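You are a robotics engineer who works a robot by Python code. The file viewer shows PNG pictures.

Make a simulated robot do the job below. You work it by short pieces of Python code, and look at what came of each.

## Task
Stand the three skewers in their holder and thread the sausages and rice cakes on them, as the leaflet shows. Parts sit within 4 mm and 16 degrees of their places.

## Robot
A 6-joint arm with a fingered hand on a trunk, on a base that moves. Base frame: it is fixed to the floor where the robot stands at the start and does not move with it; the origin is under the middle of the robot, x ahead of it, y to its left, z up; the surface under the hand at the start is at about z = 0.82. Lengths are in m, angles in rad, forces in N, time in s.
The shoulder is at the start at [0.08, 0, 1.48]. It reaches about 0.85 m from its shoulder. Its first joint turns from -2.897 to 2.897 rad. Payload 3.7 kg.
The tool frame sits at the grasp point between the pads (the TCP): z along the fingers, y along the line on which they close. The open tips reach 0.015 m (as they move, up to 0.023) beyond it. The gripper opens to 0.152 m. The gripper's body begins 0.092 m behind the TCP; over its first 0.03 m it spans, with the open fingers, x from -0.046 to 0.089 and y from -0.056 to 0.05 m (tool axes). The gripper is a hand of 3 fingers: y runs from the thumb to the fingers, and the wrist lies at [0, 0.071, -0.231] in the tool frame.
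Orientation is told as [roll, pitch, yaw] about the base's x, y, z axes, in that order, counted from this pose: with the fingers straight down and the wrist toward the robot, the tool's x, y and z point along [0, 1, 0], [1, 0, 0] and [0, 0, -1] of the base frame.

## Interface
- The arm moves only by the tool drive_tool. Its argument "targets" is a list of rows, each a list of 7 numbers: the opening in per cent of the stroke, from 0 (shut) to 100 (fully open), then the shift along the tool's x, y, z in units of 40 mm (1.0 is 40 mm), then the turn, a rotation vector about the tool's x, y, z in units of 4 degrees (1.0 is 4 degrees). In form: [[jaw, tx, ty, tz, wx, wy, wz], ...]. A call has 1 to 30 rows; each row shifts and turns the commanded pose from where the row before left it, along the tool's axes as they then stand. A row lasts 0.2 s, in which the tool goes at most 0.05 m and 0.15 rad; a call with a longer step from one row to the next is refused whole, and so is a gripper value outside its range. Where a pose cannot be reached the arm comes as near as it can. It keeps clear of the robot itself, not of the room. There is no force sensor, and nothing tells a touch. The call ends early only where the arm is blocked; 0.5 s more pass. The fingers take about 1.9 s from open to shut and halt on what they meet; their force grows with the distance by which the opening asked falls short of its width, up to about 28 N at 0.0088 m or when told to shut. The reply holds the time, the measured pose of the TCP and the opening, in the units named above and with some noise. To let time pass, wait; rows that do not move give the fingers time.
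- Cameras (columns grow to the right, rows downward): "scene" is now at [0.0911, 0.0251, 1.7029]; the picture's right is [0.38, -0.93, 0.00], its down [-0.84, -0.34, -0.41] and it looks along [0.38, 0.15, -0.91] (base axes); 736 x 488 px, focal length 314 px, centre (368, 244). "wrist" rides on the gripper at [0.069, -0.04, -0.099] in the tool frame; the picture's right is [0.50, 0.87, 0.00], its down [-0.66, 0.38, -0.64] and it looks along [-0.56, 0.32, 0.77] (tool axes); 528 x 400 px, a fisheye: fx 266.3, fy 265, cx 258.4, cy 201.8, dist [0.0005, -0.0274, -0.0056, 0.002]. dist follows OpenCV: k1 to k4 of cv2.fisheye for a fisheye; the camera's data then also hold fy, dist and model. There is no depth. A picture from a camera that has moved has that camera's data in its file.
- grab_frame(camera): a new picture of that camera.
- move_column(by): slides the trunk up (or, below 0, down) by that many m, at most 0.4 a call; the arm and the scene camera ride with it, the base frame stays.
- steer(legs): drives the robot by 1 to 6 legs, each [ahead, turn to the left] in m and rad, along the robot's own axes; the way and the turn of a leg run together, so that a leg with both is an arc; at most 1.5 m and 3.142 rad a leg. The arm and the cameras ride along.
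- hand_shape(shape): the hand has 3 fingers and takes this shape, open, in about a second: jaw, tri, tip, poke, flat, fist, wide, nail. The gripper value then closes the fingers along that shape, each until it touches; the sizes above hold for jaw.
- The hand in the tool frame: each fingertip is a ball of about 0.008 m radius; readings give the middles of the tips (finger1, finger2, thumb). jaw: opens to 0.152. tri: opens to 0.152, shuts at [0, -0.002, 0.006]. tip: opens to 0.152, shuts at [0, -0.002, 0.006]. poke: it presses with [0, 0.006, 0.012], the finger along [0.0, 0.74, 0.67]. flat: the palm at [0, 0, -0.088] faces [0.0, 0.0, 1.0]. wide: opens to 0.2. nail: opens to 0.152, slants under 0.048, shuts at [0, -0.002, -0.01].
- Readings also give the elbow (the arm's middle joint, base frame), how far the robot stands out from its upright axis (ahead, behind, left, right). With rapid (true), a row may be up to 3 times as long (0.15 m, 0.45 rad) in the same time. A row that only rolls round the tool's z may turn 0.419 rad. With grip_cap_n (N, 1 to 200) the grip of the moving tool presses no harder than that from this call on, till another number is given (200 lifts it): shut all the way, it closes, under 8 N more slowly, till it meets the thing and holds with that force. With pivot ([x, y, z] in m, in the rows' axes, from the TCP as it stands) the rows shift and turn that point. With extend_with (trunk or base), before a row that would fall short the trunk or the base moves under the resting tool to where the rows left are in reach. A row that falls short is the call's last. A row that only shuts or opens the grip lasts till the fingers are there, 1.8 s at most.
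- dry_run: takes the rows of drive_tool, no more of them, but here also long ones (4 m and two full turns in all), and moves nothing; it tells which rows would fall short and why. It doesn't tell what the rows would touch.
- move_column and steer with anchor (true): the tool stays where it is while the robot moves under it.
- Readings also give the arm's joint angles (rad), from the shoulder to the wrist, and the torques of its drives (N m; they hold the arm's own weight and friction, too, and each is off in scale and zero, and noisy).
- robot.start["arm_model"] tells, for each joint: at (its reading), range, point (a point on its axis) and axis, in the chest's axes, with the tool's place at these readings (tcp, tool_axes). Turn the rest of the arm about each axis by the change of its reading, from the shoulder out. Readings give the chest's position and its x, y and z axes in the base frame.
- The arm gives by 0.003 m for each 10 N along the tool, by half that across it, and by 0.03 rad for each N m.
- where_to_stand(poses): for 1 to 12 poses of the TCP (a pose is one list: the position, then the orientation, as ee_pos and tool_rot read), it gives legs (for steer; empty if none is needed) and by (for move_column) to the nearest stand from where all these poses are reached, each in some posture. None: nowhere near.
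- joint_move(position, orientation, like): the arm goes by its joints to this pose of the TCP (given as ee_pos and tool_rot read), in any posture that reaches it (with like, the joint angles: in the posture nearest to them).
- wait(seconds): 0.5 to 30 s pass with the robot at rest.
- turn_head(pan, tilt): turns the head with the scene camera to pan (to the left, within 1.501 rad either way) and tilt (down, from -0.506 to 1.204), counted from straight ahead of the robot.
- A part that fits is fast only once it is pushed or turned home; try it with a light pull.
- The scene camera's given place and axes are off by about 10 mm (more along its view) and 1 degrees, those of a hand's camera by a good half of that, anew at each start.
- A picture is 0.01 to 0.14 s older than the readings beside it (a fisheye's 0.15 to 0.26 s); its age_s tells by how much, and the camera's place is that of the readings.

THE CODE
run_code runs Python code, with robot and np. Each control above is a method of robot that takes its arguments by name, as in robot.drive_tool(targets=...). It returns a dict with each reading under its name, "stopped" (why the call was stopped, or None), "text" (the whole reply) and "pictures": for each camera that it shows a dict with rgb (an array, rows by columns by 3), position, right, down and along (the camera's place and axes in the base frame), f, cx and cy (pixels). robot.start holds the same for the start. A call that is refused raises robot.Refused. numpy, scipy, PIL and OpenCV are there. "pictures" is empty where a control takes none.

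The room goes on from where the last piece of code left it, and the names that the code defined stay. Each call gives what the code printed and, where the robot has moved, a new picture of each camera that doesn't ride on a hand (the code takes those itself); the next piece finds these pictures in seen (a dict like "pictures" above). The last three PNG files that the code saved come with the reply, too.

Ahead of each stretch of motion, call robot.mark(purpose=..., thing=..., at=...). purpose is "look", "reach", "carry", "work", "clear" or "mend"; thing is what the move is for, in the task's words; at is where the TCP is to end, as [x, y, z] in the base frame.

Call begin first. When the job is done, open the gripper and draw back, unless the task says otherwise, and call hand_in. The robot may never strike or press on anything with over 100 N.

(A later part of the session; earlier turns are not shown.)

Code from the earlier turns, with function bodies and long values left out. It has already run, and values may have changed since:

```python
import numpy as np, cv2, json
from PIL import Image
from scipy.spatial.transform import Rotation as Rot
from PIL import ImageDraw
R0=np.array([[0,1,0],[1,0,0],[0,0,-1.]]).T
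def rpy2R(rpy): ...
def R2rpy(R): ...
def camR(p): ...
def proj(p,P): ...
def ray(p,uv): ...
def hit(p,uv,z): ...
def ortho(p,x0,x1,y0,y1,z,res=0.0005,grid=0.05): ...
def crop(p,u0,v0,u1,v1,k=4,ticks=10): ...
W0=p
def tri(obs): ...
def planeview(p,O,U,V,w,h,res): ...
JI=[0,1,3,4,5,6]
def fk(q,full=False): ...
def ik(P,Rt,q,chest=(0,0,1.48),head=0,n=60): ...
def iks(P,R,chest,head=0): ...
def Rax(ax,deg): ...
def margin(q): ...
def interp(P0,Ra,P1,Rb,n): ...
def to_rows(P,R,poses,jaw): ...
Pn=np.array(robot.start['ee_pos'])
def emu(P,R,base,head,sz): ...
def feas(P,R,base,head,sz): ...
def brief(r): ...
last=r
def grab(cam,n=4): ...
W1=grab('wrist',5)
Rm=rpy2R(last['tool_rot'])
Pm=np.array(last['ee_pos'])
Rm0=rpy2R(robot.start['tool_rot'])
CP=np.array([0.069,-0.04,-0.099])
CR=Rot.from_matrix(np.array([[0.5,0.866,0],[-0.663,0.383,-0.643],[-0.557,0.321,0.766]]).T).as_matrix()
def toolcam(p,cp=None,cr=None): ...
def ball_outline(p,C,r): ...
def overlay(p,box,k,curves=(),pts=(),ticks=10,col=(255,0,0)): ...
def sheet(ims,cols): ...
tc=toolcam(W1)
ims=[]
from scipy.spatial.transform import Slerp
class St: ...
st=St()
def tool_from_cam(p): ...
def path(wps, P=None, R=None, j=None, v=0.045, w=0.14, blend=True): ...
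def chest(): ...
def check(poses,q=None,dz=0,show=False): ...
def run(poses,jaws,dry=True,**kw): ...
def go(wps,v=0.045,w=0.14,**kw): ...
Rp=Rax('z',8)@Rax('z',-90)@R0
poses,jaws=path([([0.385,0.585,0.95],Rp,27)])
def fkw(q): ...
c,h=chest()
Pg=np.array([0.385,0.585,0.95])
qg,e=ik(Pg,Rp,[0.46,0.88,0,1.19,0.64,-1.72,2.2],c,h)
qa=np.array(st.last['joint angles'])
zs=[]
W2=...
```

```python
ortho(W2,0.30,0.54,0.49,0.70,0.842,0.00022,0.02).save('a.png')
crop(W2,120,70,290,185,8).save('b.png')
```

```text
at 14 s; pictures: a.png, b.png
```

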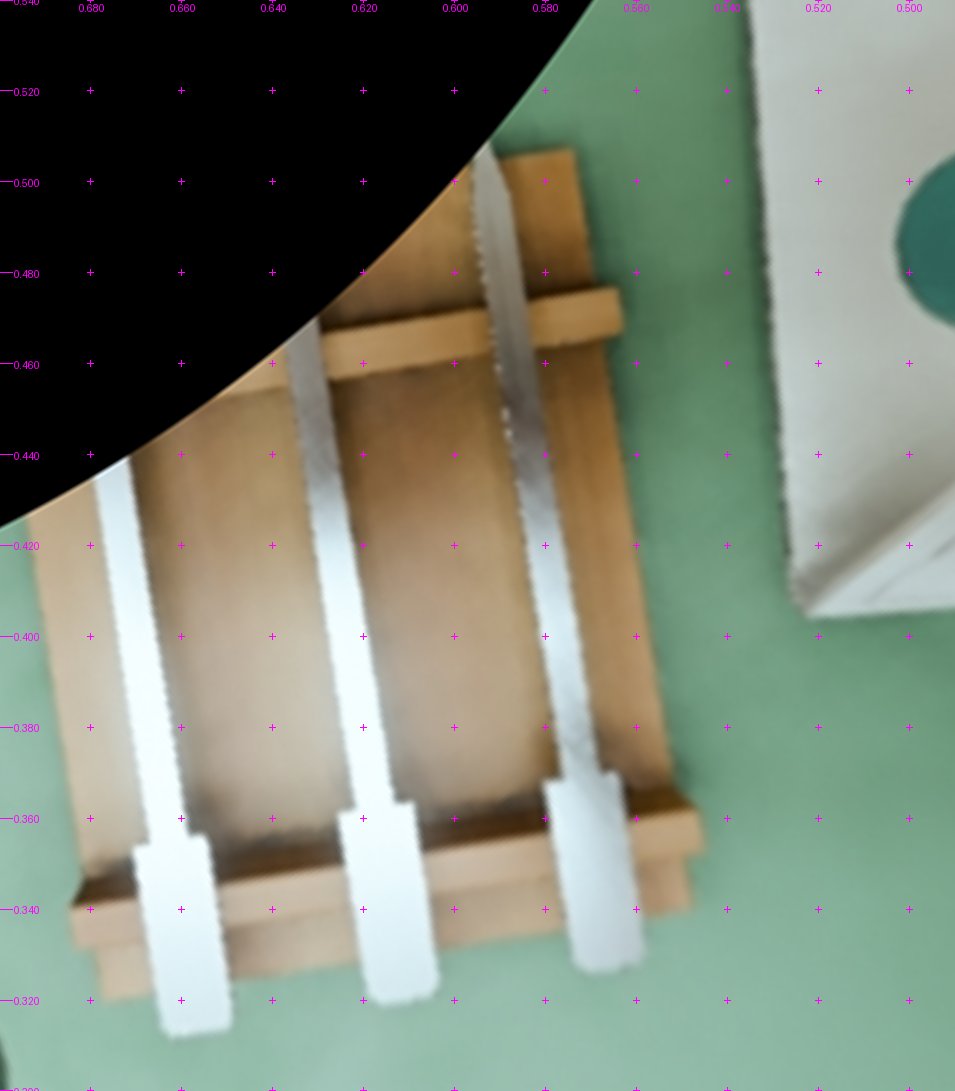

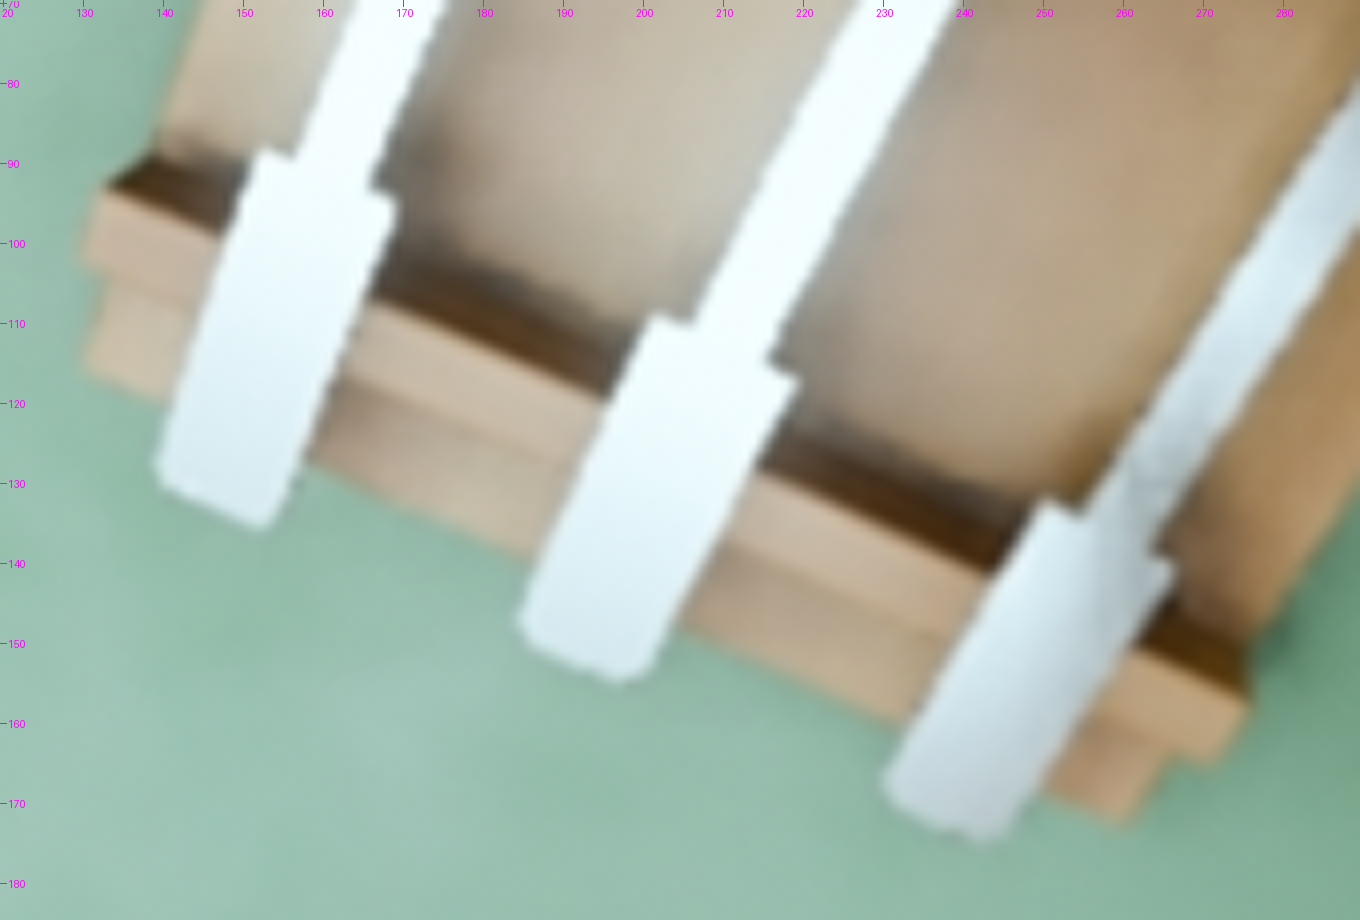

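```python
Rp=Rax('z',8.5)@Rax('z',-90)@R0
robot.mark(purpose='reach',thing='skewer',at=[0.411,0.576,0.847])
go([([0.411,0.576,0.89],Rp,27,0.012)])
st.last=robot.wait(seconds=0.5); print(st.last['fingertips'],st.last['finger_gap'])
W3=grab('wrist',5); P_,R_=tool_from_cam(W3); print(P_.round(4).tolist(),R2rpy(R_),R2rpy(Rp)); W3['tips']=st.last['fingertips']
Image.fromarray(W3['rgb']).resize((1320,1000),Image.LANCZOS).save('a.png')
ortho(W3,0.30,0.54,0.49,0.70,0.842,0.00022,0.02).save('b.png')
```

```text
t 15.2 cmd [0.411, 0.576, 0.89] err mm [ 0.1 -0.3 -1.1] rot [-0.003  0.001 -0.006] gap 0.068
[[0.0162, 0.0102, 0.0024], [-0.0172, 0.0102, 0.0026], [-0.0002, -0.0289, 0.0043]] 0.0421
[0.4097, 0.5753, 0.8914] [-0.001 -0.005 -1.428] [ 0.     0.    -1.422]
at 16 s; pictures: scene, a.png, b.png
```

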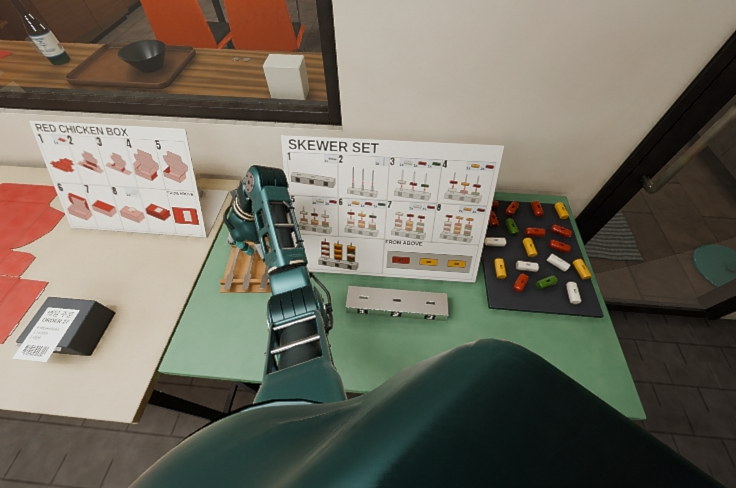

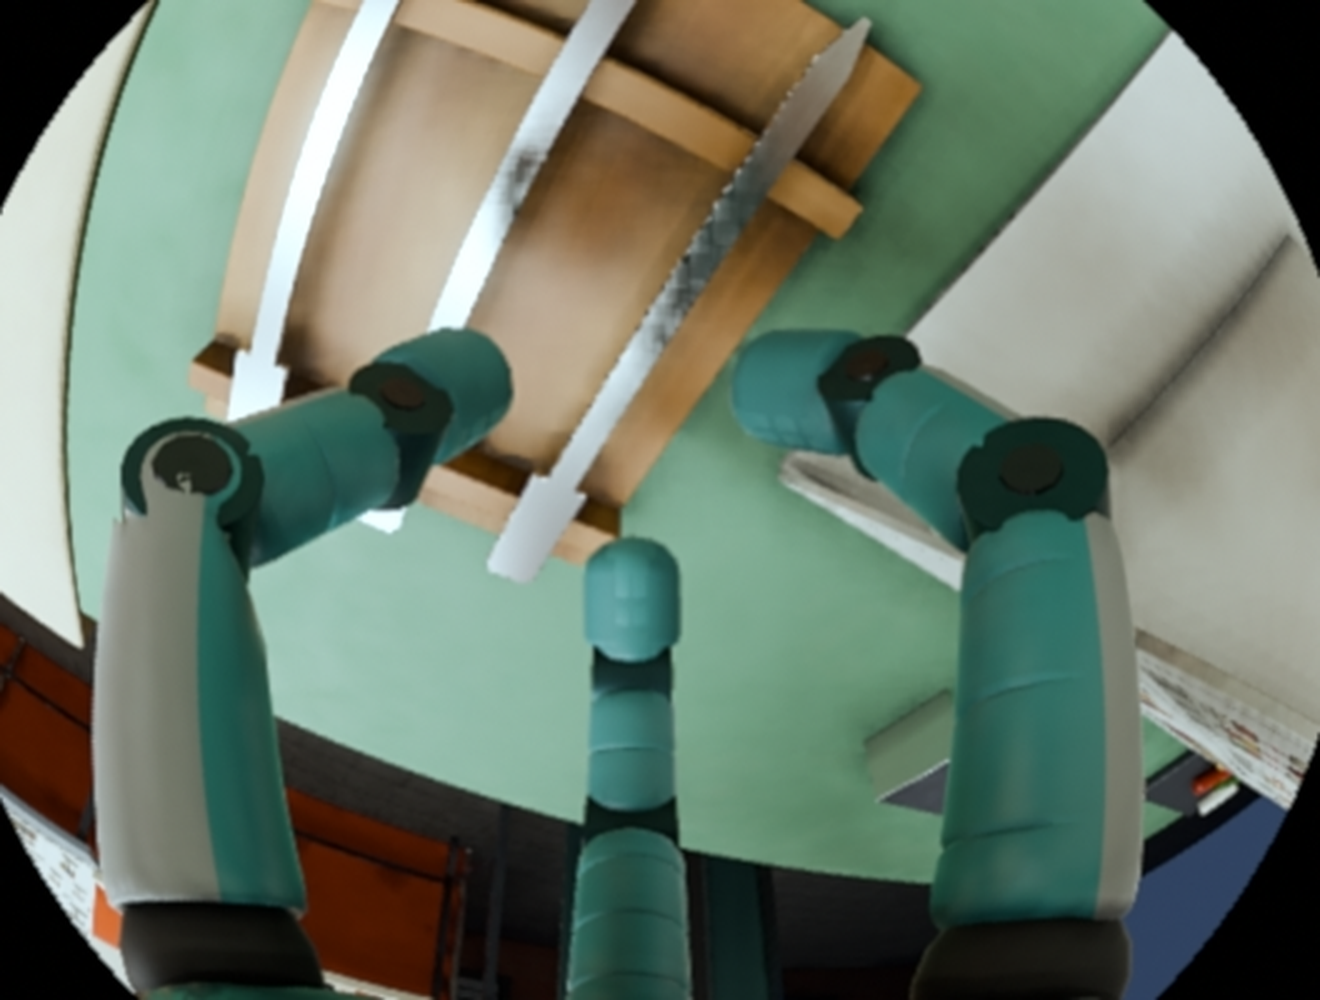

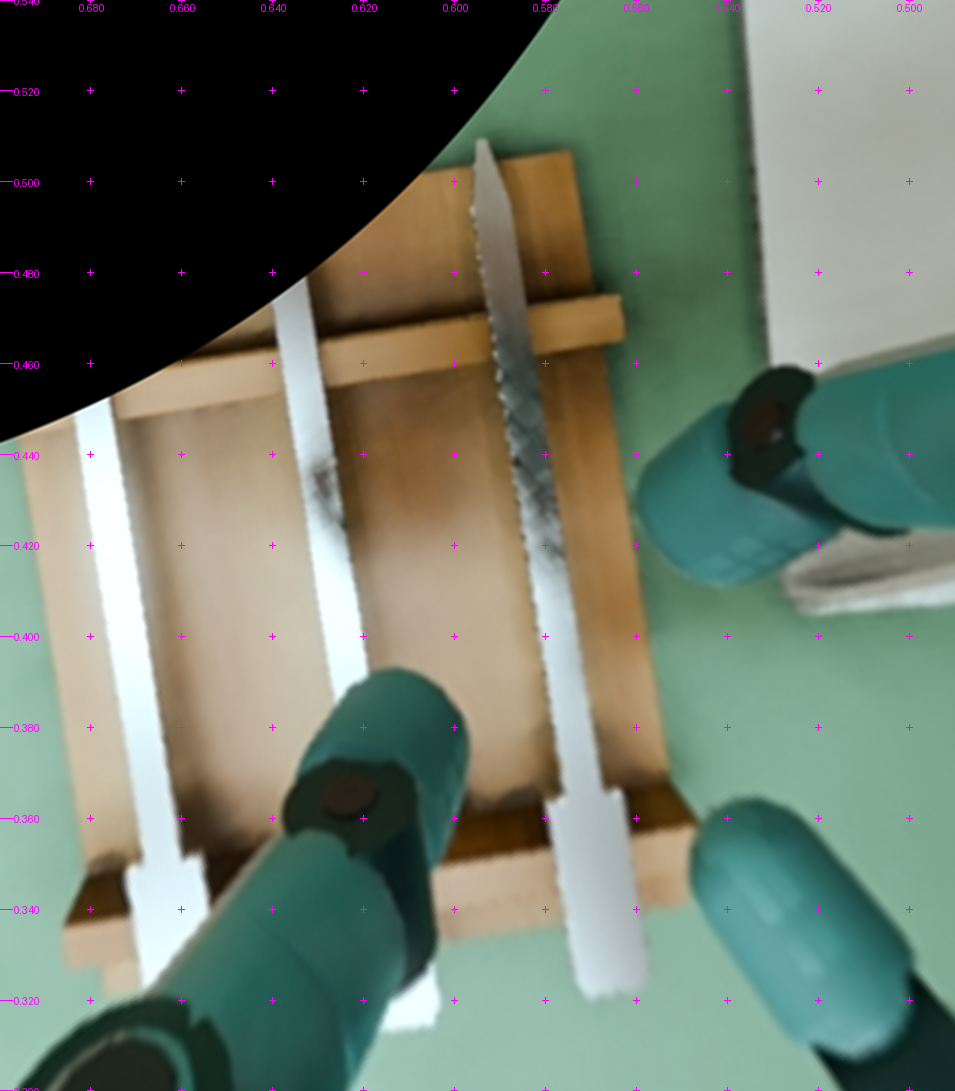

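```python
print(st.last['ee_pos'],st.last['tool_rot'],st.last['joint angles'],st.last['chest position'])
for i in range(3):
    r=robot.wait(seconds=0.5); w=robot.grab_frame(camera='wrist')['pictures']['wrist']; P_,R_=tool_from_cam(w)
    print(r['ee_pos'],r['tool_rot'],'| cam',P_.round(4).tolist(),R2rpy(R_).round(4).tolist(),r['joint angles'],r['chest position'],r['fingertips'])
st.last=r
print(r['text'])
```

```text
[0.411, 0.5758, 0.8891] [-0.001, -0.003, -1.428] [0.525, 0.707, 0.0, 1.222, 0.651, -1.642, 2.049] [-0.0724, 0.2065, 1.2988]
[0.411, 0.5758, 0.8891] [-0.001, -0.003, -1.428] | cam [0.4097, 0.5753, 0.8914] [-0.0007, -0.0045, -1.4285] [0.525, 0.707, 0.0, 1.222, 0.651, -1.642, 2.051] [-0.0725, 0.2065, 1.2988] [[0.0241, 0.0143, 0.0056], [-0.024, 0.0134, 0.0067], [-0.0003, -0.0284, 0.0058]]
[0.411, 0.5758, 0.8892] [-0.001, -0.003, -1.428] | cam [0.4097, 0.5753, 0.8914] [-0.0006, -0.0045, -1.4285] [0.525, 0.707, 0.0, 1.222, 0.651, -1.642, 2.051] [-0.0725, 0.2065, 1.2988] [[0.0241, 0.0143, 0.0056], [-0.0249, 0.0138, 0.0055], [-0.0003, -0.0284, 0.0058]]
[0.411, 0.5758, 0.8892] [-0.001, -0.003, -1.428] | cam [0.4097, 0.5753, 0.8915] [-0.0006, -0.0045, -1.4285] [0.525, 0.707, 0.0, 1.222, 0.651, -1.642, 2.051] [-0.0725, 0.2065, 1.2988] [[0.0241, 0.0143, 0.0056], [-0.0249, 0.0138, 0.0055], [-0.0003, -0.0284, 0.0058]]
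time: 17.3
ee_pos: [0.411, 0.5758, 0.8892]
tool_rot: [-0.001, -0.003, -1.428]
finger_gap: 0.041
shape: jaw
fingertips: [[0.0241, 0.0143, 0.0056], [-0.0249, 0.0138, 0.0055], [-0.0003, -0.0284, 0.0058]]
joint angles: [0.525, 0.707, 0.0, 1.222, 0.651, -1.642, 2.051]
joint torques: [0.71, 11.98, -0.41, 3.22, 0.58, 0.15, -0.27]
elbow: [0.1932, 0.3854, 1.0645]
trunk travel left (down, up): [-0.66, 0.18]
robot x, y, heading: [-0.0742, 0.2068, 1.001]
stands out: [0.676, 0.268, 0.304, 0.313]
chest position: [-0.0725, 0.2065, 1.2988]
chest axes: [[0.5384, 0.8427, 0.0], [-0.8427, 0.5384, 0.0001], [0.0001, 0.0, 1.0]]
head pan, tilt: [-0.85, 0.949]
at 17 s; pictures: scene
```

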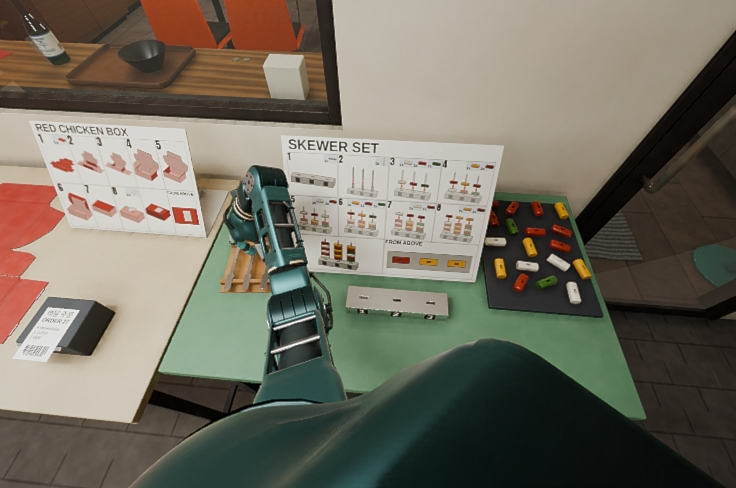

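```python
W3=grab('wrist',5); W3['tips']=np.array(st.last['fingertips']); W3['ee']=(st.last['ee_pos'],st.last['tool_rot'])
tipsO=np.array([[0.073,0.0419,0.0063],[-0.0727,0.0417,0.0065],[0.0002,-0.0839,0.0062]])
for w in (W0,W1,W2): w['tips']=tipsO
def tipsheet(ws,cp=None,cr=None,r=0.008,k=6):
    ims=[]
    for w in ws:
        tc=toolcam(w,cp,cr)
        for C in w['tips']:
            u,v=proj(tc,C).astype(int); ims.append(overlay(w,(u-40,v-40,u+40,v+40),k,[ball_outline(tc,C,r)],[proj(tc,C)]))
    return sheet(ims,3)
tipsheet([W2,W3]).save('a.png')
```

```text
at 17 s; pictures: a.png
```

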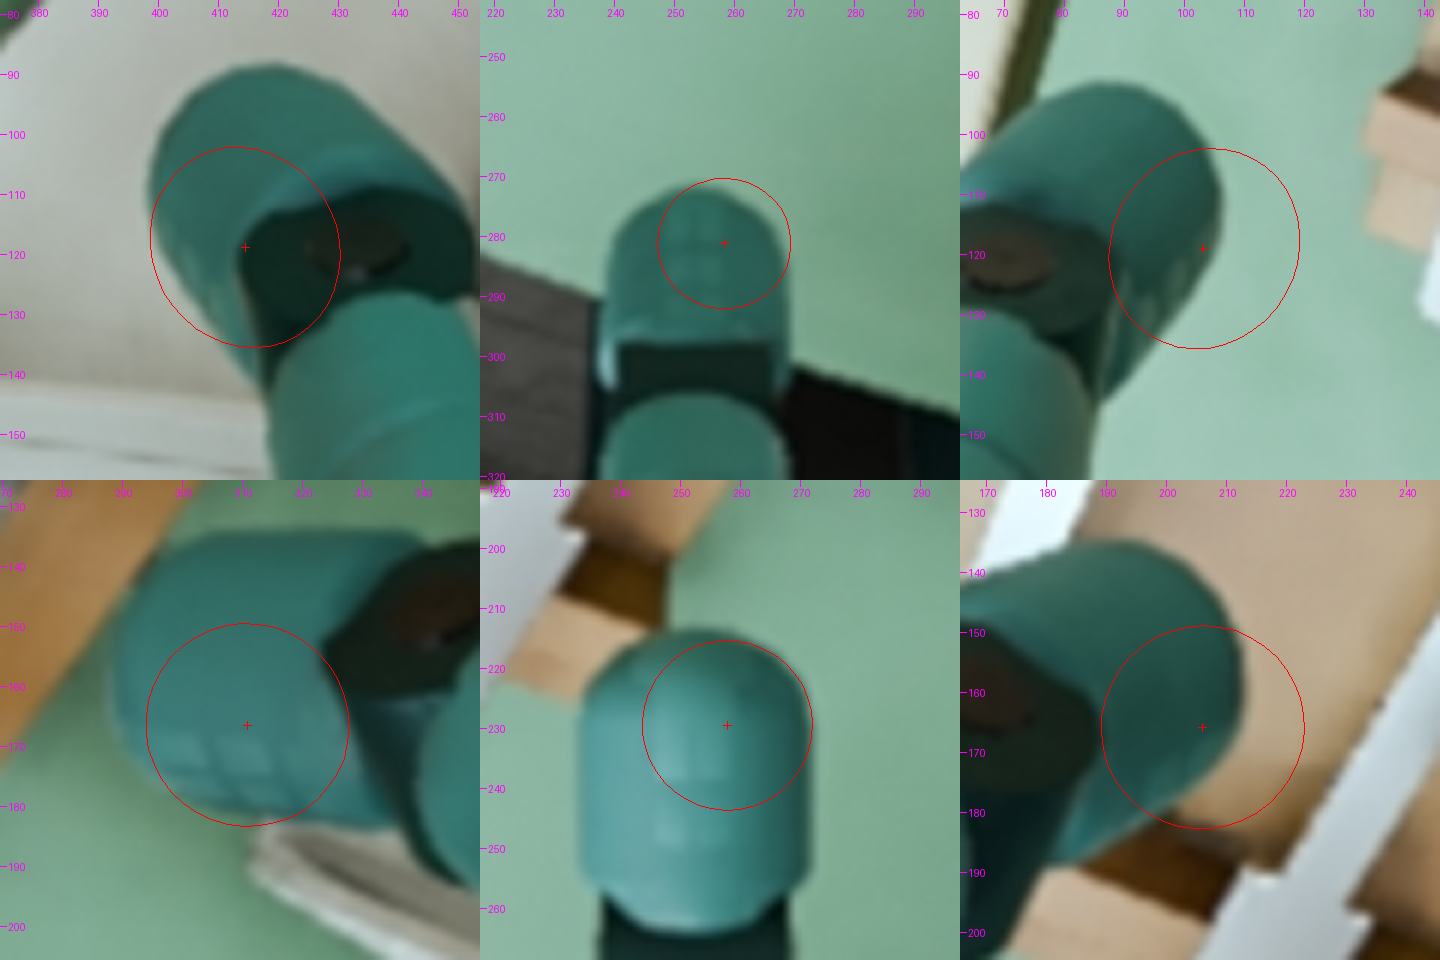

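```python
def cc(p,u,v,h=18,k=10): return crop(p,max(0,u-h),max(0,v-h),max(0,u-h)+2*h,max(0,v-h)+2*h,k,5)
sheet([cc(W2,366,18),cc(W2,350,52),cc(W2,331,139),cc(W2,378,258),cc(W2,375,275),cc(W2,272,160),cc(W2,258,136),cc(W2,240,170),
       cc(W3,356,20),cc(W3,340,88),cc(W3,315,190),cc(W3,355,308)],4).save('a.png')
sheet([cc(W3,222,194),cc(W3,204,228),cc(W3,103,145),cc(W3,86,146),cc(W3,360,38),cc(W3,244,208),
       cc(W0,143,16),cc(W0,170,18),cc(W0,145,32),cc(W0,130,80),cc(W0,119,124),cc(W0,117,140)],4).save('b.png')
```

```text
at 17 s; pictures: a.png, b.png
```

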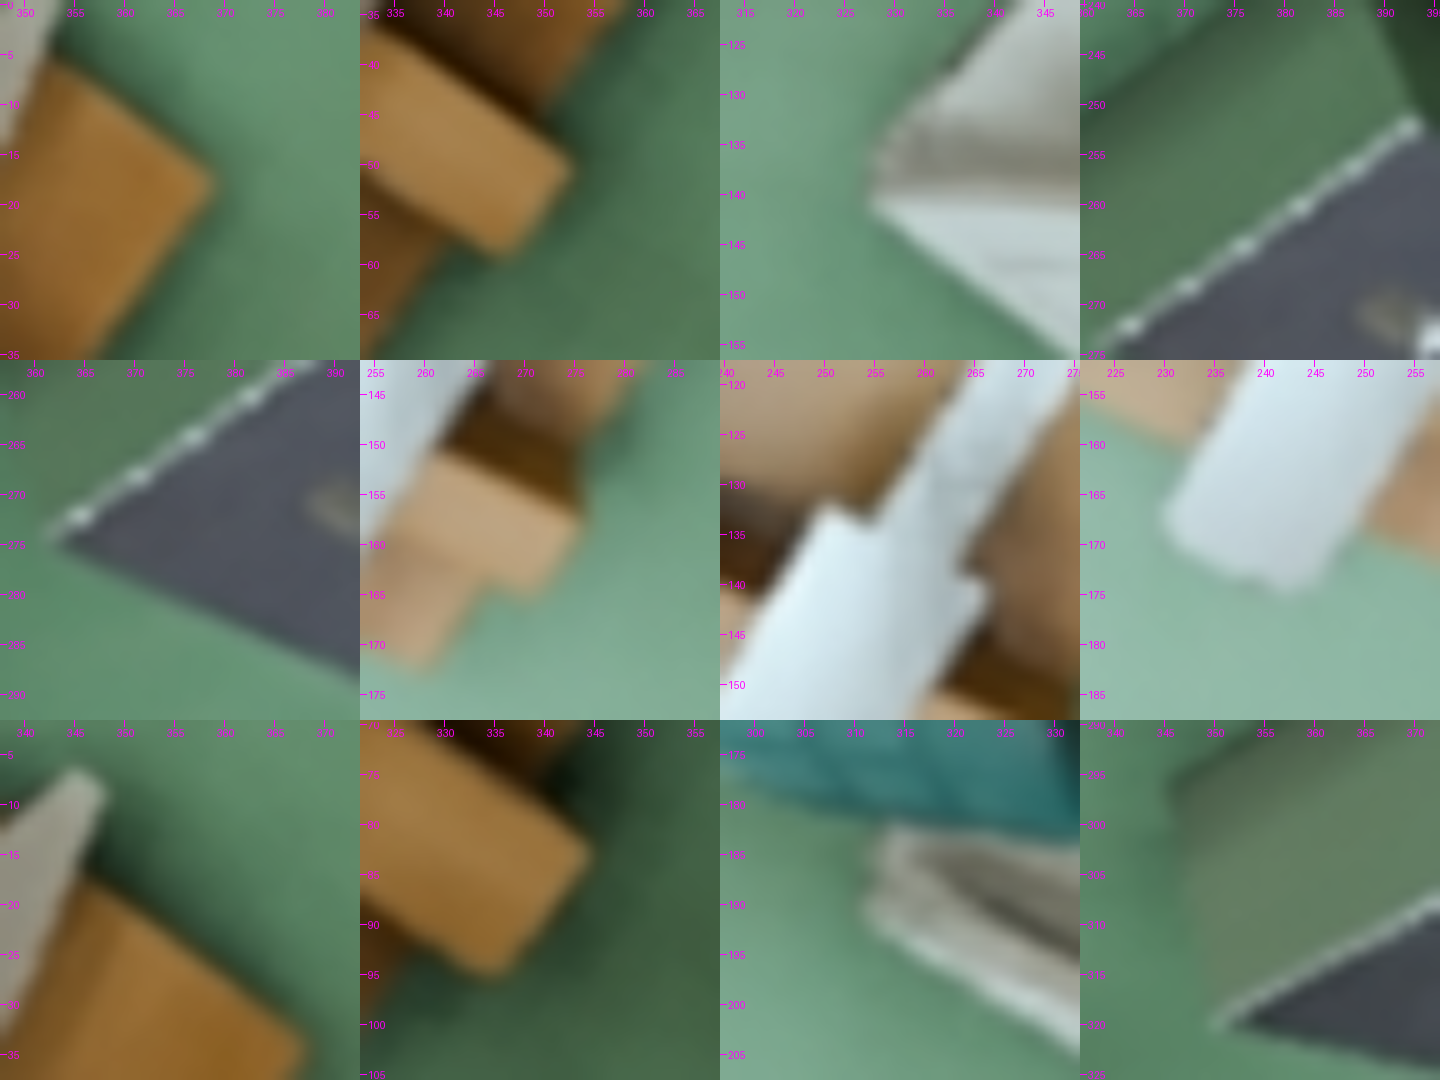

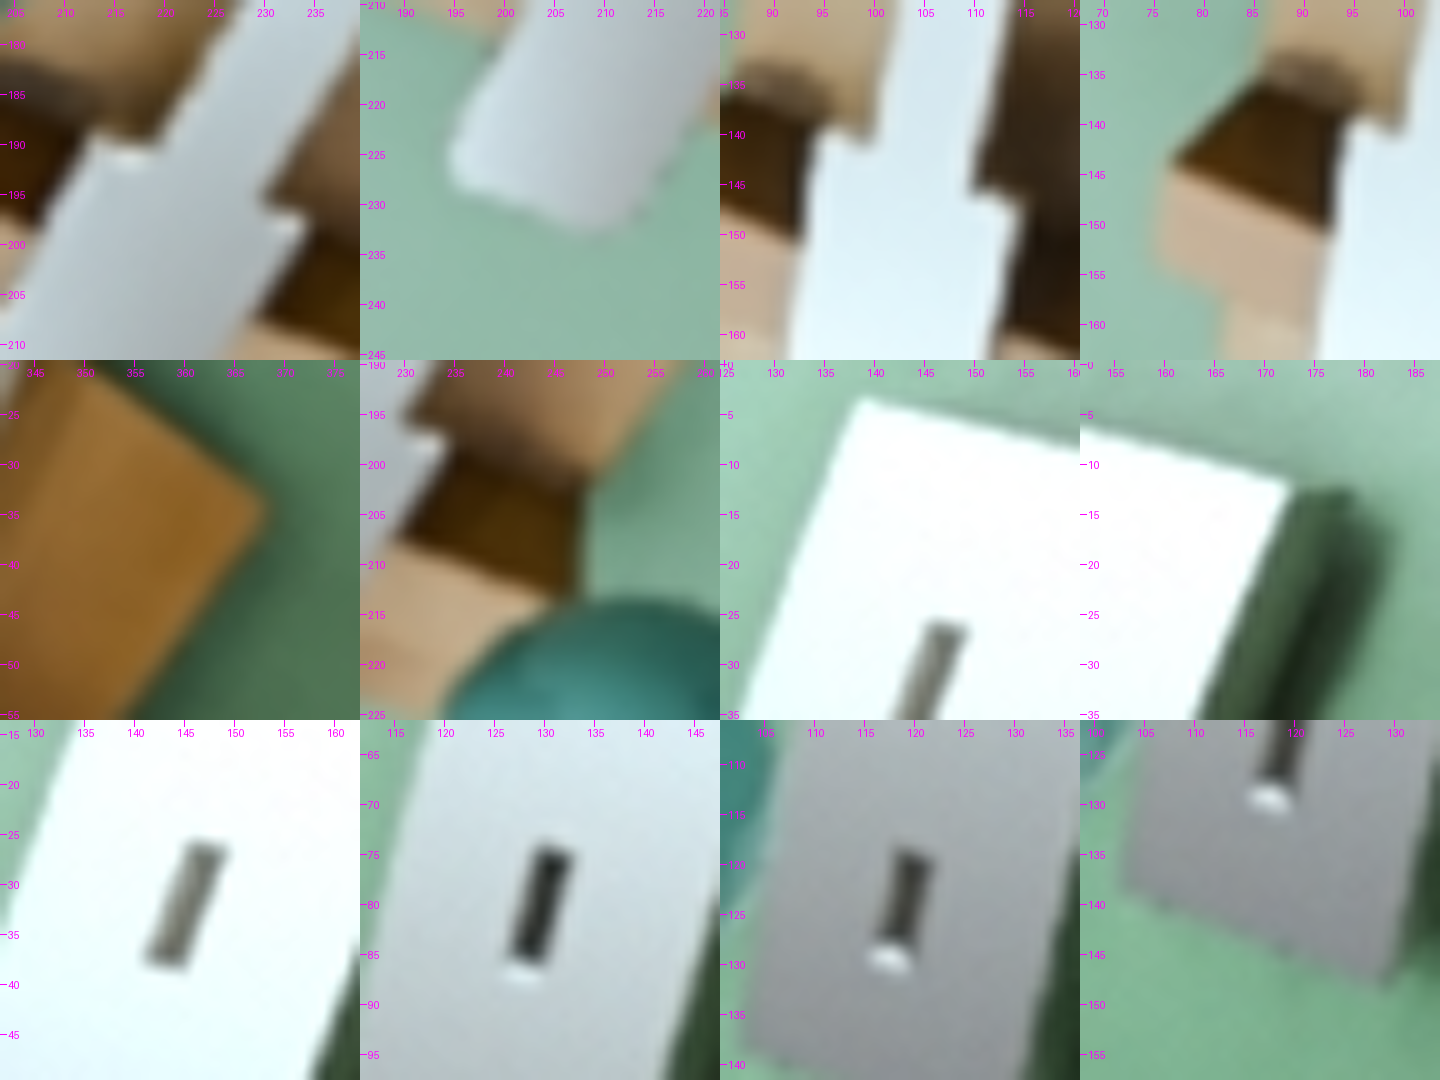

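```python
from scipy.optimize import least_squares
def sp(u0,v0,pts,ox,oy,k=6): return [((x-ox+.5)/k-.5+u0,(y-oy+.5)/k-.5+v0) for x,y in pts]
SIL=[(tipsO[0],sp(374,78,[(149,190),(160,130),(195,88),(235,67),(275,63)],0,0)),
 (tipsO[1],sp(218,241,[(612,250),(635,212),(665,192),(697,186),(735,195),(765,222),(782,255)],480,0)),
 (tipsO[2],sp(63,79,[(1222,205),(1212,150),(1180,105),(1140,84),(1100,81)],960,0)),
 (W3['tips'][0],sp(270,126,[(112,680),(118,620),(145,570),(125,745),(160,790)],0,480)),
 (W3['tips'][1],sp(217,189,[(582,705),(610,665),(650,637),(692,627),(740,637),(780,668),(805,705)],480,480)),
 (W3['tips'][2],sp(166,125,[(1245,680),(1235,620),(1205,575),(1238,735),(1210,780)],960,480))]
VIEWS={}
def addview(name,w,ee=None,cmd=None):
    P,R=tool_from_cam(w); Ps=[P]; Rs=[R]
    if ee is not None: Ps.append(np.array(ee[0])); Rs.append(rpy2R(ee[1]))
    if cmd is not None: Ps.append(np.array(cmd))
    w['P']=np.mean(Ps,0); w['R']=Rot.from_matrix(Rs).mean().as_matrix(); VIEWS[name]=w
addview('W0',W0,(robot.start['ee_pos'],robot.start['tool_rot']))
addview('W1',W1,([-0.073,0.8076,0.9571],[-0.001,0.004,1.003]))
addview('W2',W2,([0.3842,0.5851,0.9499],[-0.001,0.0,-1.429]),[0.385,0.585,0.95])
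addview('W3',W3,W3['ee'],[0.411,0.576,0.89])
OBS={'W2':dict(bFR=(369.5,18),rFa=(352.8,50.5),rFb=(346,60.2),lBL=(327.5,141),hFL=(361,274.3),hBL=(393,251.5),rNa=(276,157.3),rNb=(270.7,165.7),bNR=(260,173.3),bNL=(130,116),
   sA1=(254.6,134.3),sA2=(262.8,138.6),sAe=(237.5,172.5),sC1=(156.3,89.5),sC2=(165.7,93.2),rNLa=(132.5,92.8),rNLb=(129.7,102.5),h1=(393,272.5),sCe=(146,133.5)),
 'W3':dict(bFR=(368.5,34.5),rFa=(345,83),rFb=(335.2,95.7),lBL=(310.5,190.3),hFL=(349,320),sA1=(219.3,190.3),sA2=(229.7,196.2),sAe=(203,231),sC1=(99.5,141),sC2=(109.8,146),rNLa=(76.7,143.8),rNLb=(74.5,154),sAt=(346.8,7.3)),
 'W0':dict(hFL=(138.5,3.2),hBL=(173,12),hFR=(102.5,138.3),hBR=(129.5,148.5),h1=(145.2,32),h2=(129.2,81),h3=(118.7,124.7)),
 'W1':dict(bNR=(137.5,309.6),bNL=(196.5,309),sAt=(182,347.7),sAe=(145,317.7),sCe=(183.5,317.7),lBL=(140.5,323))}
def mount(m): return CP+m[:3],Rot.from_rotvec(m[3:6]).as_matrix()@CR
def wcam(w,m=None,dp=np.zeros(6)):
    m=MOUNT if m is None else m; cp,cr=mount(m); R=Rot.from_rotvec(dp[3:]).as_matrix()@w['R']; P=w['P']+dp[:3]
    return toolcam(w,P+R@cp,R@cr)
def holder_pts(h):
    c=np.array([h[0],h[1],h[2]]); f=np.array([np.cos(h[3]),np.sin(h[3]),0]); l=np.array([-np.sin(h[3]),np.cos(h[3]),0]); L,Wd,pt=h[4:7]
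    return dict(hFL=c-f*Wd/2+l*L/2,hBL=c+f*Wd/2+l*L/2,hFR=c-f*Wd/2-l*L/2,hBR=c+f*Wd/2-l*L/2,h1=c+l*pt,h2=c,h3=c-l*pt)
def BA(usefing=True,extra=None,verbose=True):
    names=sorted({n for o in OBS.values() for n in o if n[0]!='h'}); vs=list(OBS)
    x0=[np.zeros(6),[0.335,0.226,0.855,0.06,0.24,0.06,0.08],[0.0095,0,0],np.zeros(6*len(vs))]
    for n in names:
        v=[v for v in vs if n in OBS[v]]
        x0.append(hit(wcam(VIEWS[v[0]],np.zeros(6)),OBS[v[0]][n],0.835) if n[0] in 'bsrl' else tri([(wcam(VIEWS[a],np.zeros(6)),OBS[a][n]) for a in v])[0])
    x0=np.concatenate(x0); nv=len(vs)
    def unpack(x):
        pts={n:x[16+6*nv+3*i:19+6*nv+3*i] for i,n in enumerate(names)}; pts.update(holder_pts(x[6:13]))
        return x[:6],x[6:13],x[13:16],x[16:16+6*nv].reshape(-1,6),pts
    def f(x):
        m,h,fg,dp,pts=unpack(x); r=[m[:3]/0.007,m[3:]/0.01,(dp[:,:3]/0.0006).ravel(),(dp[:,3:]/0.002).ravel()]
        for i,v in enumerate(vs):
            c=wcam(VIEWS[v],m,dp[i]); r.append(((proj(c,np.array([pts[n] for n in OBS[v]]))-np.array(list(OBS[v].values())))/0.5).ravel())
        for g in 'sbr':
            z=np.array([pts[n][2] for n in names if n[0]==g]); r.append((z-z.mean())/0.0004)
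        r.append([(fg[0]-0.0095)/0.002,fg[1]/0.002,fg[2]/0.0015])
        if usefing:
            tc=toolcam(W2,*mount(m))
            for C,uv in SIL:
                rad=np.array([C[0],C[1],0]); rad/=np.linalg.norm(rad); C2=C+rad*fg[1]+[0,0,fg[2]]
                d=ray(tc,uv); r.append((np.linalg.norm(np.cross(C2-tc['position'],d),axis=1)-fg[0])/0.001)
        if extra: r.append(extra(m,h,pts))
        return np.concatenate(r)
    s=least_squares(f,x0,loss='soft_l1',x_scale=0.001); m,h,fg,dp,pts=unpack(s.x)
    sd=np.sqrt(np.diag(np.linalg.pinv(s.jac.T@s.jac)))
    if verbose:
        print('cost',round(s.cost,1),'mount mm/mrad',m*1000,'sd',sd[:6]*1000); print('holder',h.round(4).tolist(),'sd',sd[6:13]*1000); print('finger',fg*1000)
        for i,v in enumerate(vs):
            c=wcam(VIEWS[v],m,dp[i]); e=proj(c,np.array([pts[n] for n in OBS[v]]))-np.array(list(OBS[v].values())); print(v,(dp[i]*1000).round(1),'rms',np.sqrt((e**2).mean()).round(2),'worst',list(OBS[v])[np.abs(e).max(1).argmax()],np.abs(e).max().round(1))
    return m,h,pts,dict(zip(vs,dp))
m,h,pts,dps=BA(False); print({k:v.round(4).tolist() for k,v in pts.items()})
m,h,pts,dps=BA(True); print({k:v.round(4).tolist() for k,v in pts.items()})
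MOUNT=m; HOLD=h
tipsheet([W2,W3],*mount(m)).save('a.png')
```

```text
cost 15.1 mount mm/mrad [-2.611  5.383  0.249 -2.444  1.914  0.972] sd [2.553 2.427 7.    6.033 3.632 4.872]
holder [0.3411, 0.2284, 0.8613, 0.0607, 0.24, 0.056, 0.08] sd [2.598 3.655 7.532 6.577 2.339 1.052 1.023]
finger [9.5 0.  0. ]
W2 [0.  0.3 0.1 2.3 0.4 0.2] rms 0.34 worst h1 1.0
W3 [-0.  -0.3 -0.2 -1.5 -0.7  0.1] rms 0.25 worst hFL 0.6
W0 [ 0.   0.  -0.  -0.2 -0.1 -0. ] rms 0.32 worst h2 0.5
W1 [ 0.  -0.   0.1  0.1 -0.1 -0.3] rms 0.23 worst lBL 0.4
{'bFR': [0.5094, 0.564, 0.8276], 'bNL': [0.3087, 0.6746, 0.8275], 'bNR': [0.3305, 0.5361, 0.8277], 'lBL': [0.4003, 0.512, 0.8308], 'rFa': [0.4744, 0.5593, 0.8442], 'rFb': [0.4648, 0.5579, 0.8442], 'rNLa': [0.3399, 0.6784, 0.8442], 'rNLb': [0.3304, 0.6773, 0.8443], 'rNa': [0.3613, 0.5425, 0.8442], 'rNb': [0.3515, 0.5406, 0.8442], 'sA1': [0.3689, 0.572, 0.8463], 'sA2': [0.3695, 0.5637, 0.8464], 'sAe': [0.3279, 0.5607, 0.8466], 'sAt': [0.5074, 0.5895, 0.8465], 'sC1': [0.3547, 0.6608, 0.8464], 'sC2': [0.3559, 0.6523, 0.8465], 'sCe': [0.3133, 0.65, 0.8463], 'hFL': [0.3058, 0.3465, 0.8613], 'hBL': [0.3617, 0.3498, 0.8613], 'hFR': [0.3204, 0.1069, 0.8613], 'hBR': [0.3763, 0.1103, 0.8613], 'h1': [0.3362, 0.3082, 0.8613], 'h2': [0.3411, 0.2284, 0.8613], 'h3': [0.3459, 0.1485, 0.8613]}
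cost 18.5 mount mm/mrad [-3.836  6.194  5.311  0.579  3.473  2.109] sd [0.835 0.842 1.772 3.764 2.984 2.183]
holder [0.3398, 0.2273, 0.855, 0.0605, 0.2408, 0.0562, 0.0802] sd [1.465 2.131 2.596 4.829 1.783 0.897 0.903]
finger [ 9.74   1.447 -0.186]
W2 [0.  0.2 0.1 2.2 0.4 0.4] rms 0.34 worst lBL 1.0
W3 [ 0.  -0.2 -0.3 -1.6 -0.7  0.1] rms 0.26 worst hFL 0.7
W0 [-0.1  0.   0.  -0.2  0.2 -0. ] rms 0.33 worst h2 0.5
W1 [ 0.   0.   0.1  0.1 -0.5 -0.2] rms 0.23 worst lBL 0.4
{'bFR': [0.5084, 0.5636, 0.8225], 'bNL': [0.3079, 0.6743, 0.8224], 'bNR': [0.3297, 0.536, 0.8226], 'lBL': [0.3995, 0.5118, 0.8255], 'rFa': [0.4735, 0.5589, 0.8391], 'rFb': [0.4639, 0.5576, 0.8391], 'rNLa': [0.339, 0.6781, 0.8391], 'rNLb': [0.3296, 0.677, 0.8392], 'rNa': [0.3605, 0.5423, 0.8391], 'rNb': [0.3508, 0.5404, 0.8391], 'sA1': [0.368, 0.5716, 0.841], 'sA2': [0.3686, 0.5634, 0.8412], 'sAe': [0.3271, 0.5604, 0.8413], 'sAt': [0.5065, 0.5889, 0.8411], 'sC1': [0.3538, 0.6605, 0.8412], 'sC2': [0.355, 0.6519, 0.8412], 'sCe': [0.3124, 0.6497, 0.841], 'hFL': [0.3045, 0.3458, 0.855], 'hBL': [0.3606, 0.3492, 0.855], 'hFR': [0.3191, 0.1055, 0.855], 'hBR': [0.3752, 0.1089, 0.855], 'h1': [0.335, 0.3074, 0.855], 'h2': [0.3398, 0.2273, 0.855], 'h3': [0.3447, 0.1472, 0.855]}
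at 17 s; pictures: a.png
```

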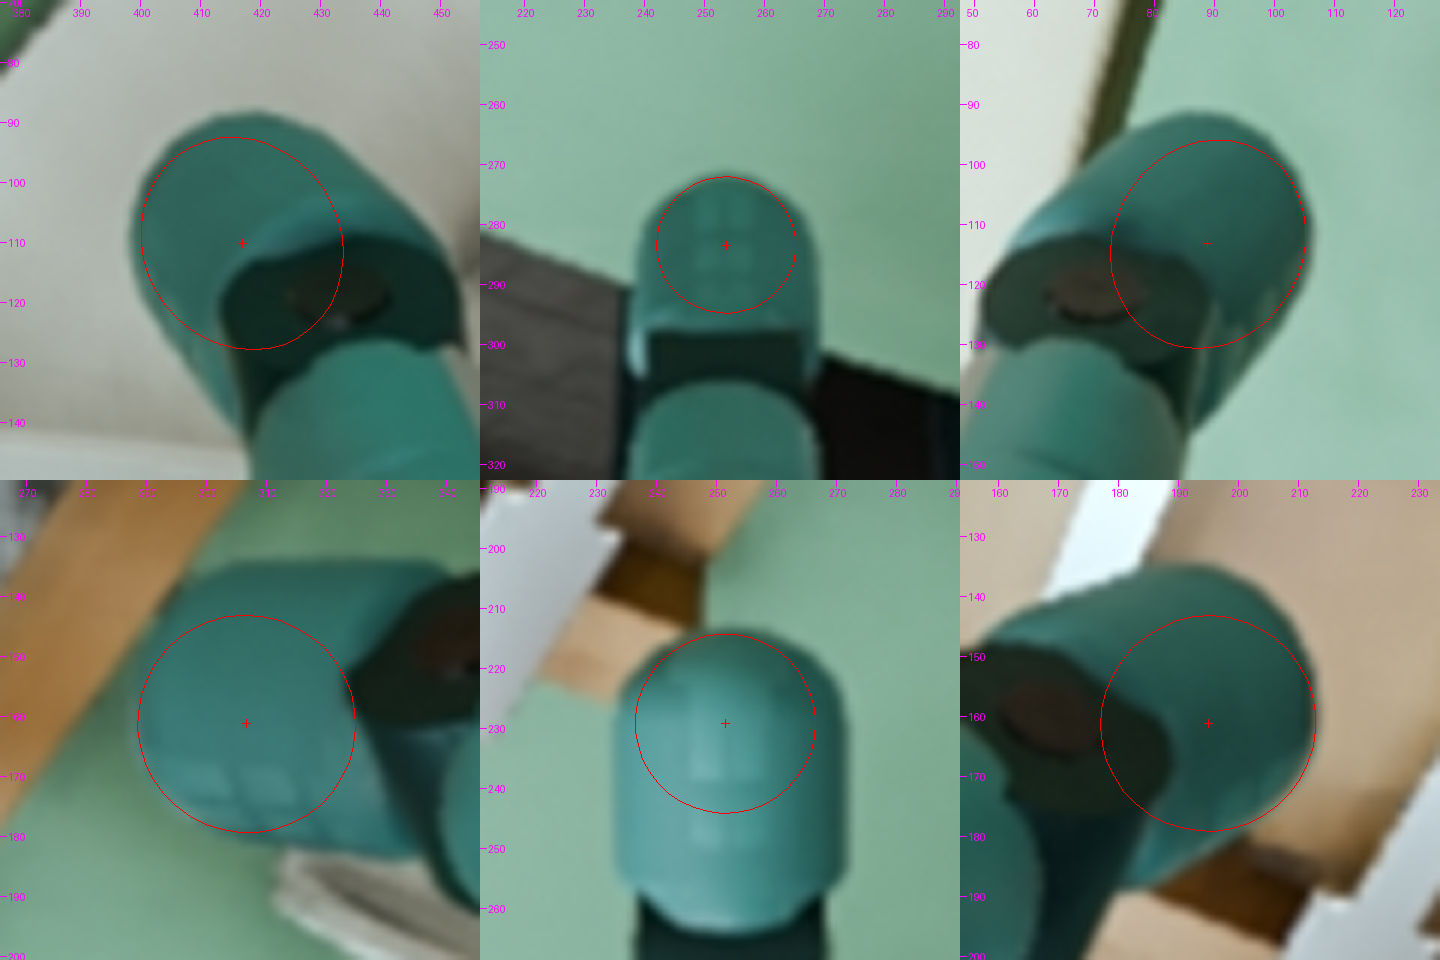

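```python
def snap(name=None,n=4):
    w=grab('wrist',n); w['tips']=np.array(st.last['fingertips']); addview(name or 'tmp',w,(st.last['ee_pos'],st.last['tool_rot']),st.P); return w
def big(w,fn='a.png'): Image.fromarray(w['rgb']).resize((1320,1000),Image.LANCZOS).save(fn)
def grip(j,cap=None,n=1):
    kw={} if cap is None else dict(grip_cap_n=cap)
    r=robot.drive_tool(targets=[[j,0,0,0,0,0,0]]*n,**kw); st.last=r; st.jaw=j
    print('grip t',r['time'],'gap',r['finger_gap'],'tips',r['fingertips'],r['stopped']); return r
def skewer_grip(e,ang,s=0.085,z=0.847):
    d=np.array([np.cos(ang),np.sin(ang),0]); R=Rax('z',np.degrees(ang)-90)@R0
    G=np.array([e[0],e[1],z])+d*s+0.003*R[:,1]; return G,R
G,Rg=skewer_grip(pts['sAe'],np.radians(9.0)); print(G)
robot.mark(purpose='reach',thing='skewer',at=G.tolist())
go([(G+[0,0,0.018],Rg,27,0.02),(G,Rg,27,0.01)])
grip(0,15)
w=snap('W4'); big(w)
```

```text
[0.412 0.571 0.847]
t 18.4 cmd [0.4115, 0.5708, 0.847] err mm [ 0.5 -0.6 -0.5] rot [-0.004  0.001 -0.003] gap 0.041
grip t 20.1 gap 0.0095 tips [[0.0138, 0.0077, 0.0059], [-0.0105, 0.0054, 0.0067], [0.0002, -0.0151, 0.0067]] None
at 20 s; pictures: scene, a.png
```

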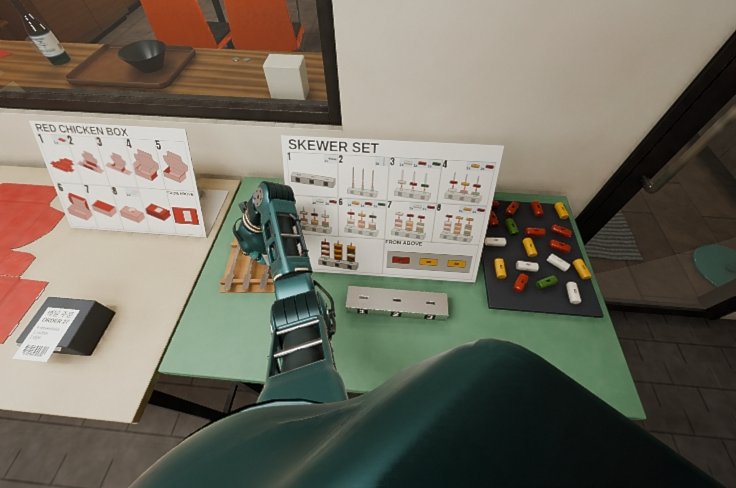

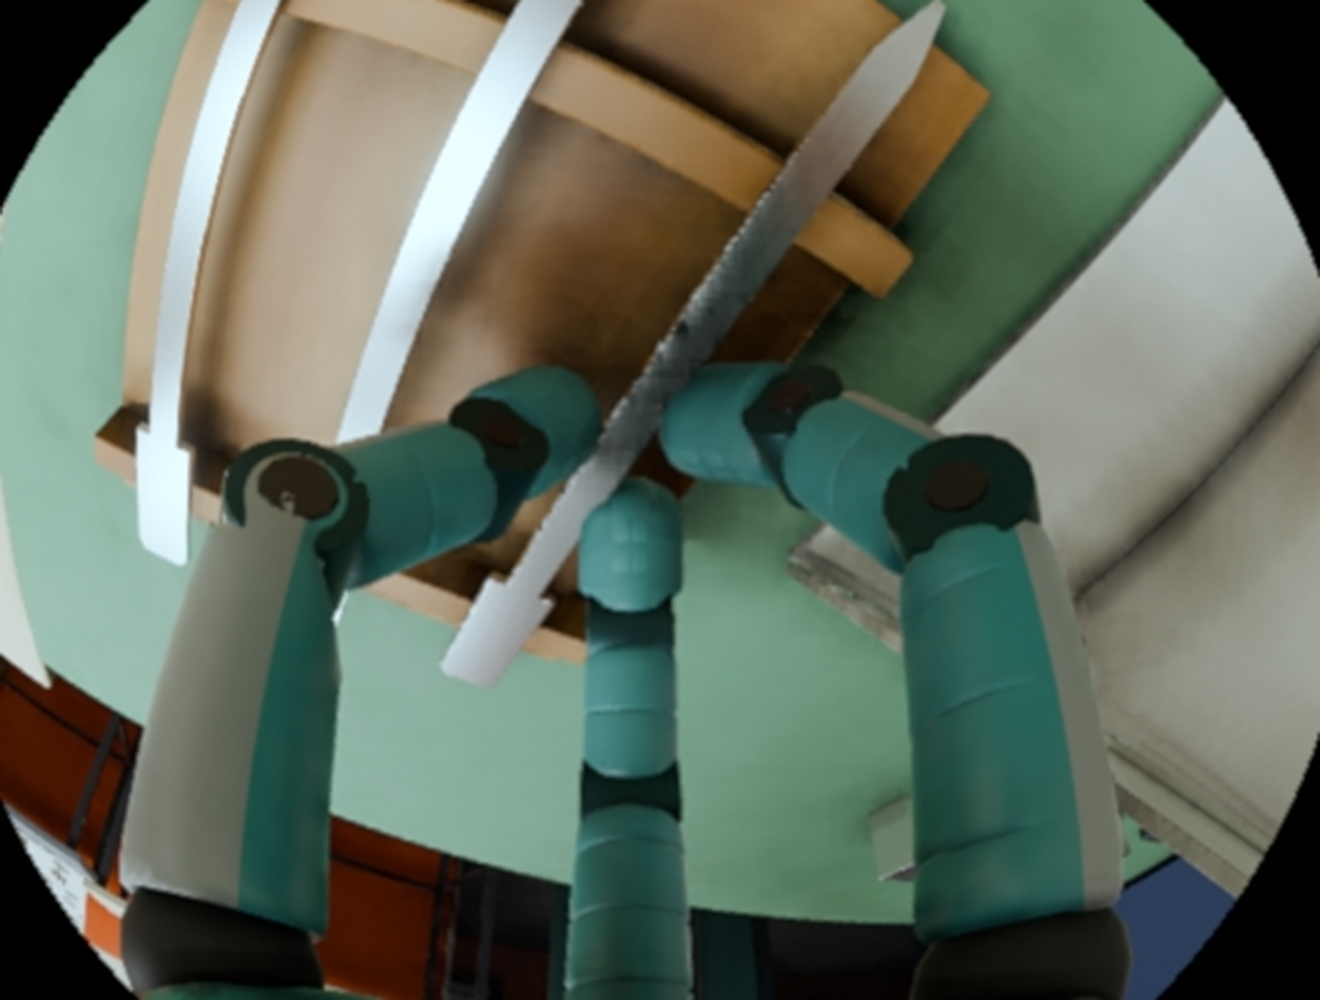

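```python
W4=w
robot.mark(purpose='carry',thing='skewer',at=[0.345,0.147,0.91])
go([(G+[0,0,0.015],None,0,0.008),(G+[-0.01,-0.005,0.07],None,0,0.025)])
print(st.last['fingertips'])
W5=snap('W5'); big(W5)
def toolortho(w,z,x0=-0.11,x1=0.12,y0=-0.04,y1=0.04,res=0.0002):
    tc=toolcam(w,*mount(MOUNT)); 
    xs=np.arange(x0,x1,res); ys=np.arange(y0,y1,res); X,Y=np.meshgrid(xs,ys)
    uv=proj(tc,np.stack([X,Y,np.full_like(X,z)],-1)).astype(np.float32)
    im=Image.fromarray(cv2.remap(w['rgb'],uv[...,0],uv[...,1],cv2.INTER_CUBIC)); d=ImageDraw.Draw(im)
    for x in np.arange(np.ceil(x0*100)/100,x1,0.01):
        u=(x-x0)/res; d.text((u-8,0),'%d'%round(x*1000),fill=(255,0,255))
        for y in np.arange(np.ceil(y0*100)/100,y1,0.01):
            v=(y-y0)/res; d.line([(u-2,v),(u+2,v)],fill=(255,0,255)); d.line([(u,v-2),(u,v+2)],fill=(255,0,255))
    for y in np.arange(np.ceil(y0*100)/100,y1,0.01): d.text((0,(y-y0)/res-5),'%d'%round(y*1000),fill=(255,0,255))
    return im
sheet([toolortho(W4,0.005),toolortho(W5,0.005)],1).save('b.png')
```

```text
t 21.6 cmd [0.4015, 0.5658, 0.917] err mm [-0.7  0.9 -0.8] rot [-0.002 -0.001 -0.005] gap 0.0001
[[0.007, 0.0039, 0.0076], [-0.0058, 0.0042, 0.0067], [0.0007, -0.007, 0.0072]]
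at 22 s; pictures: scene, a.png, b.png
```

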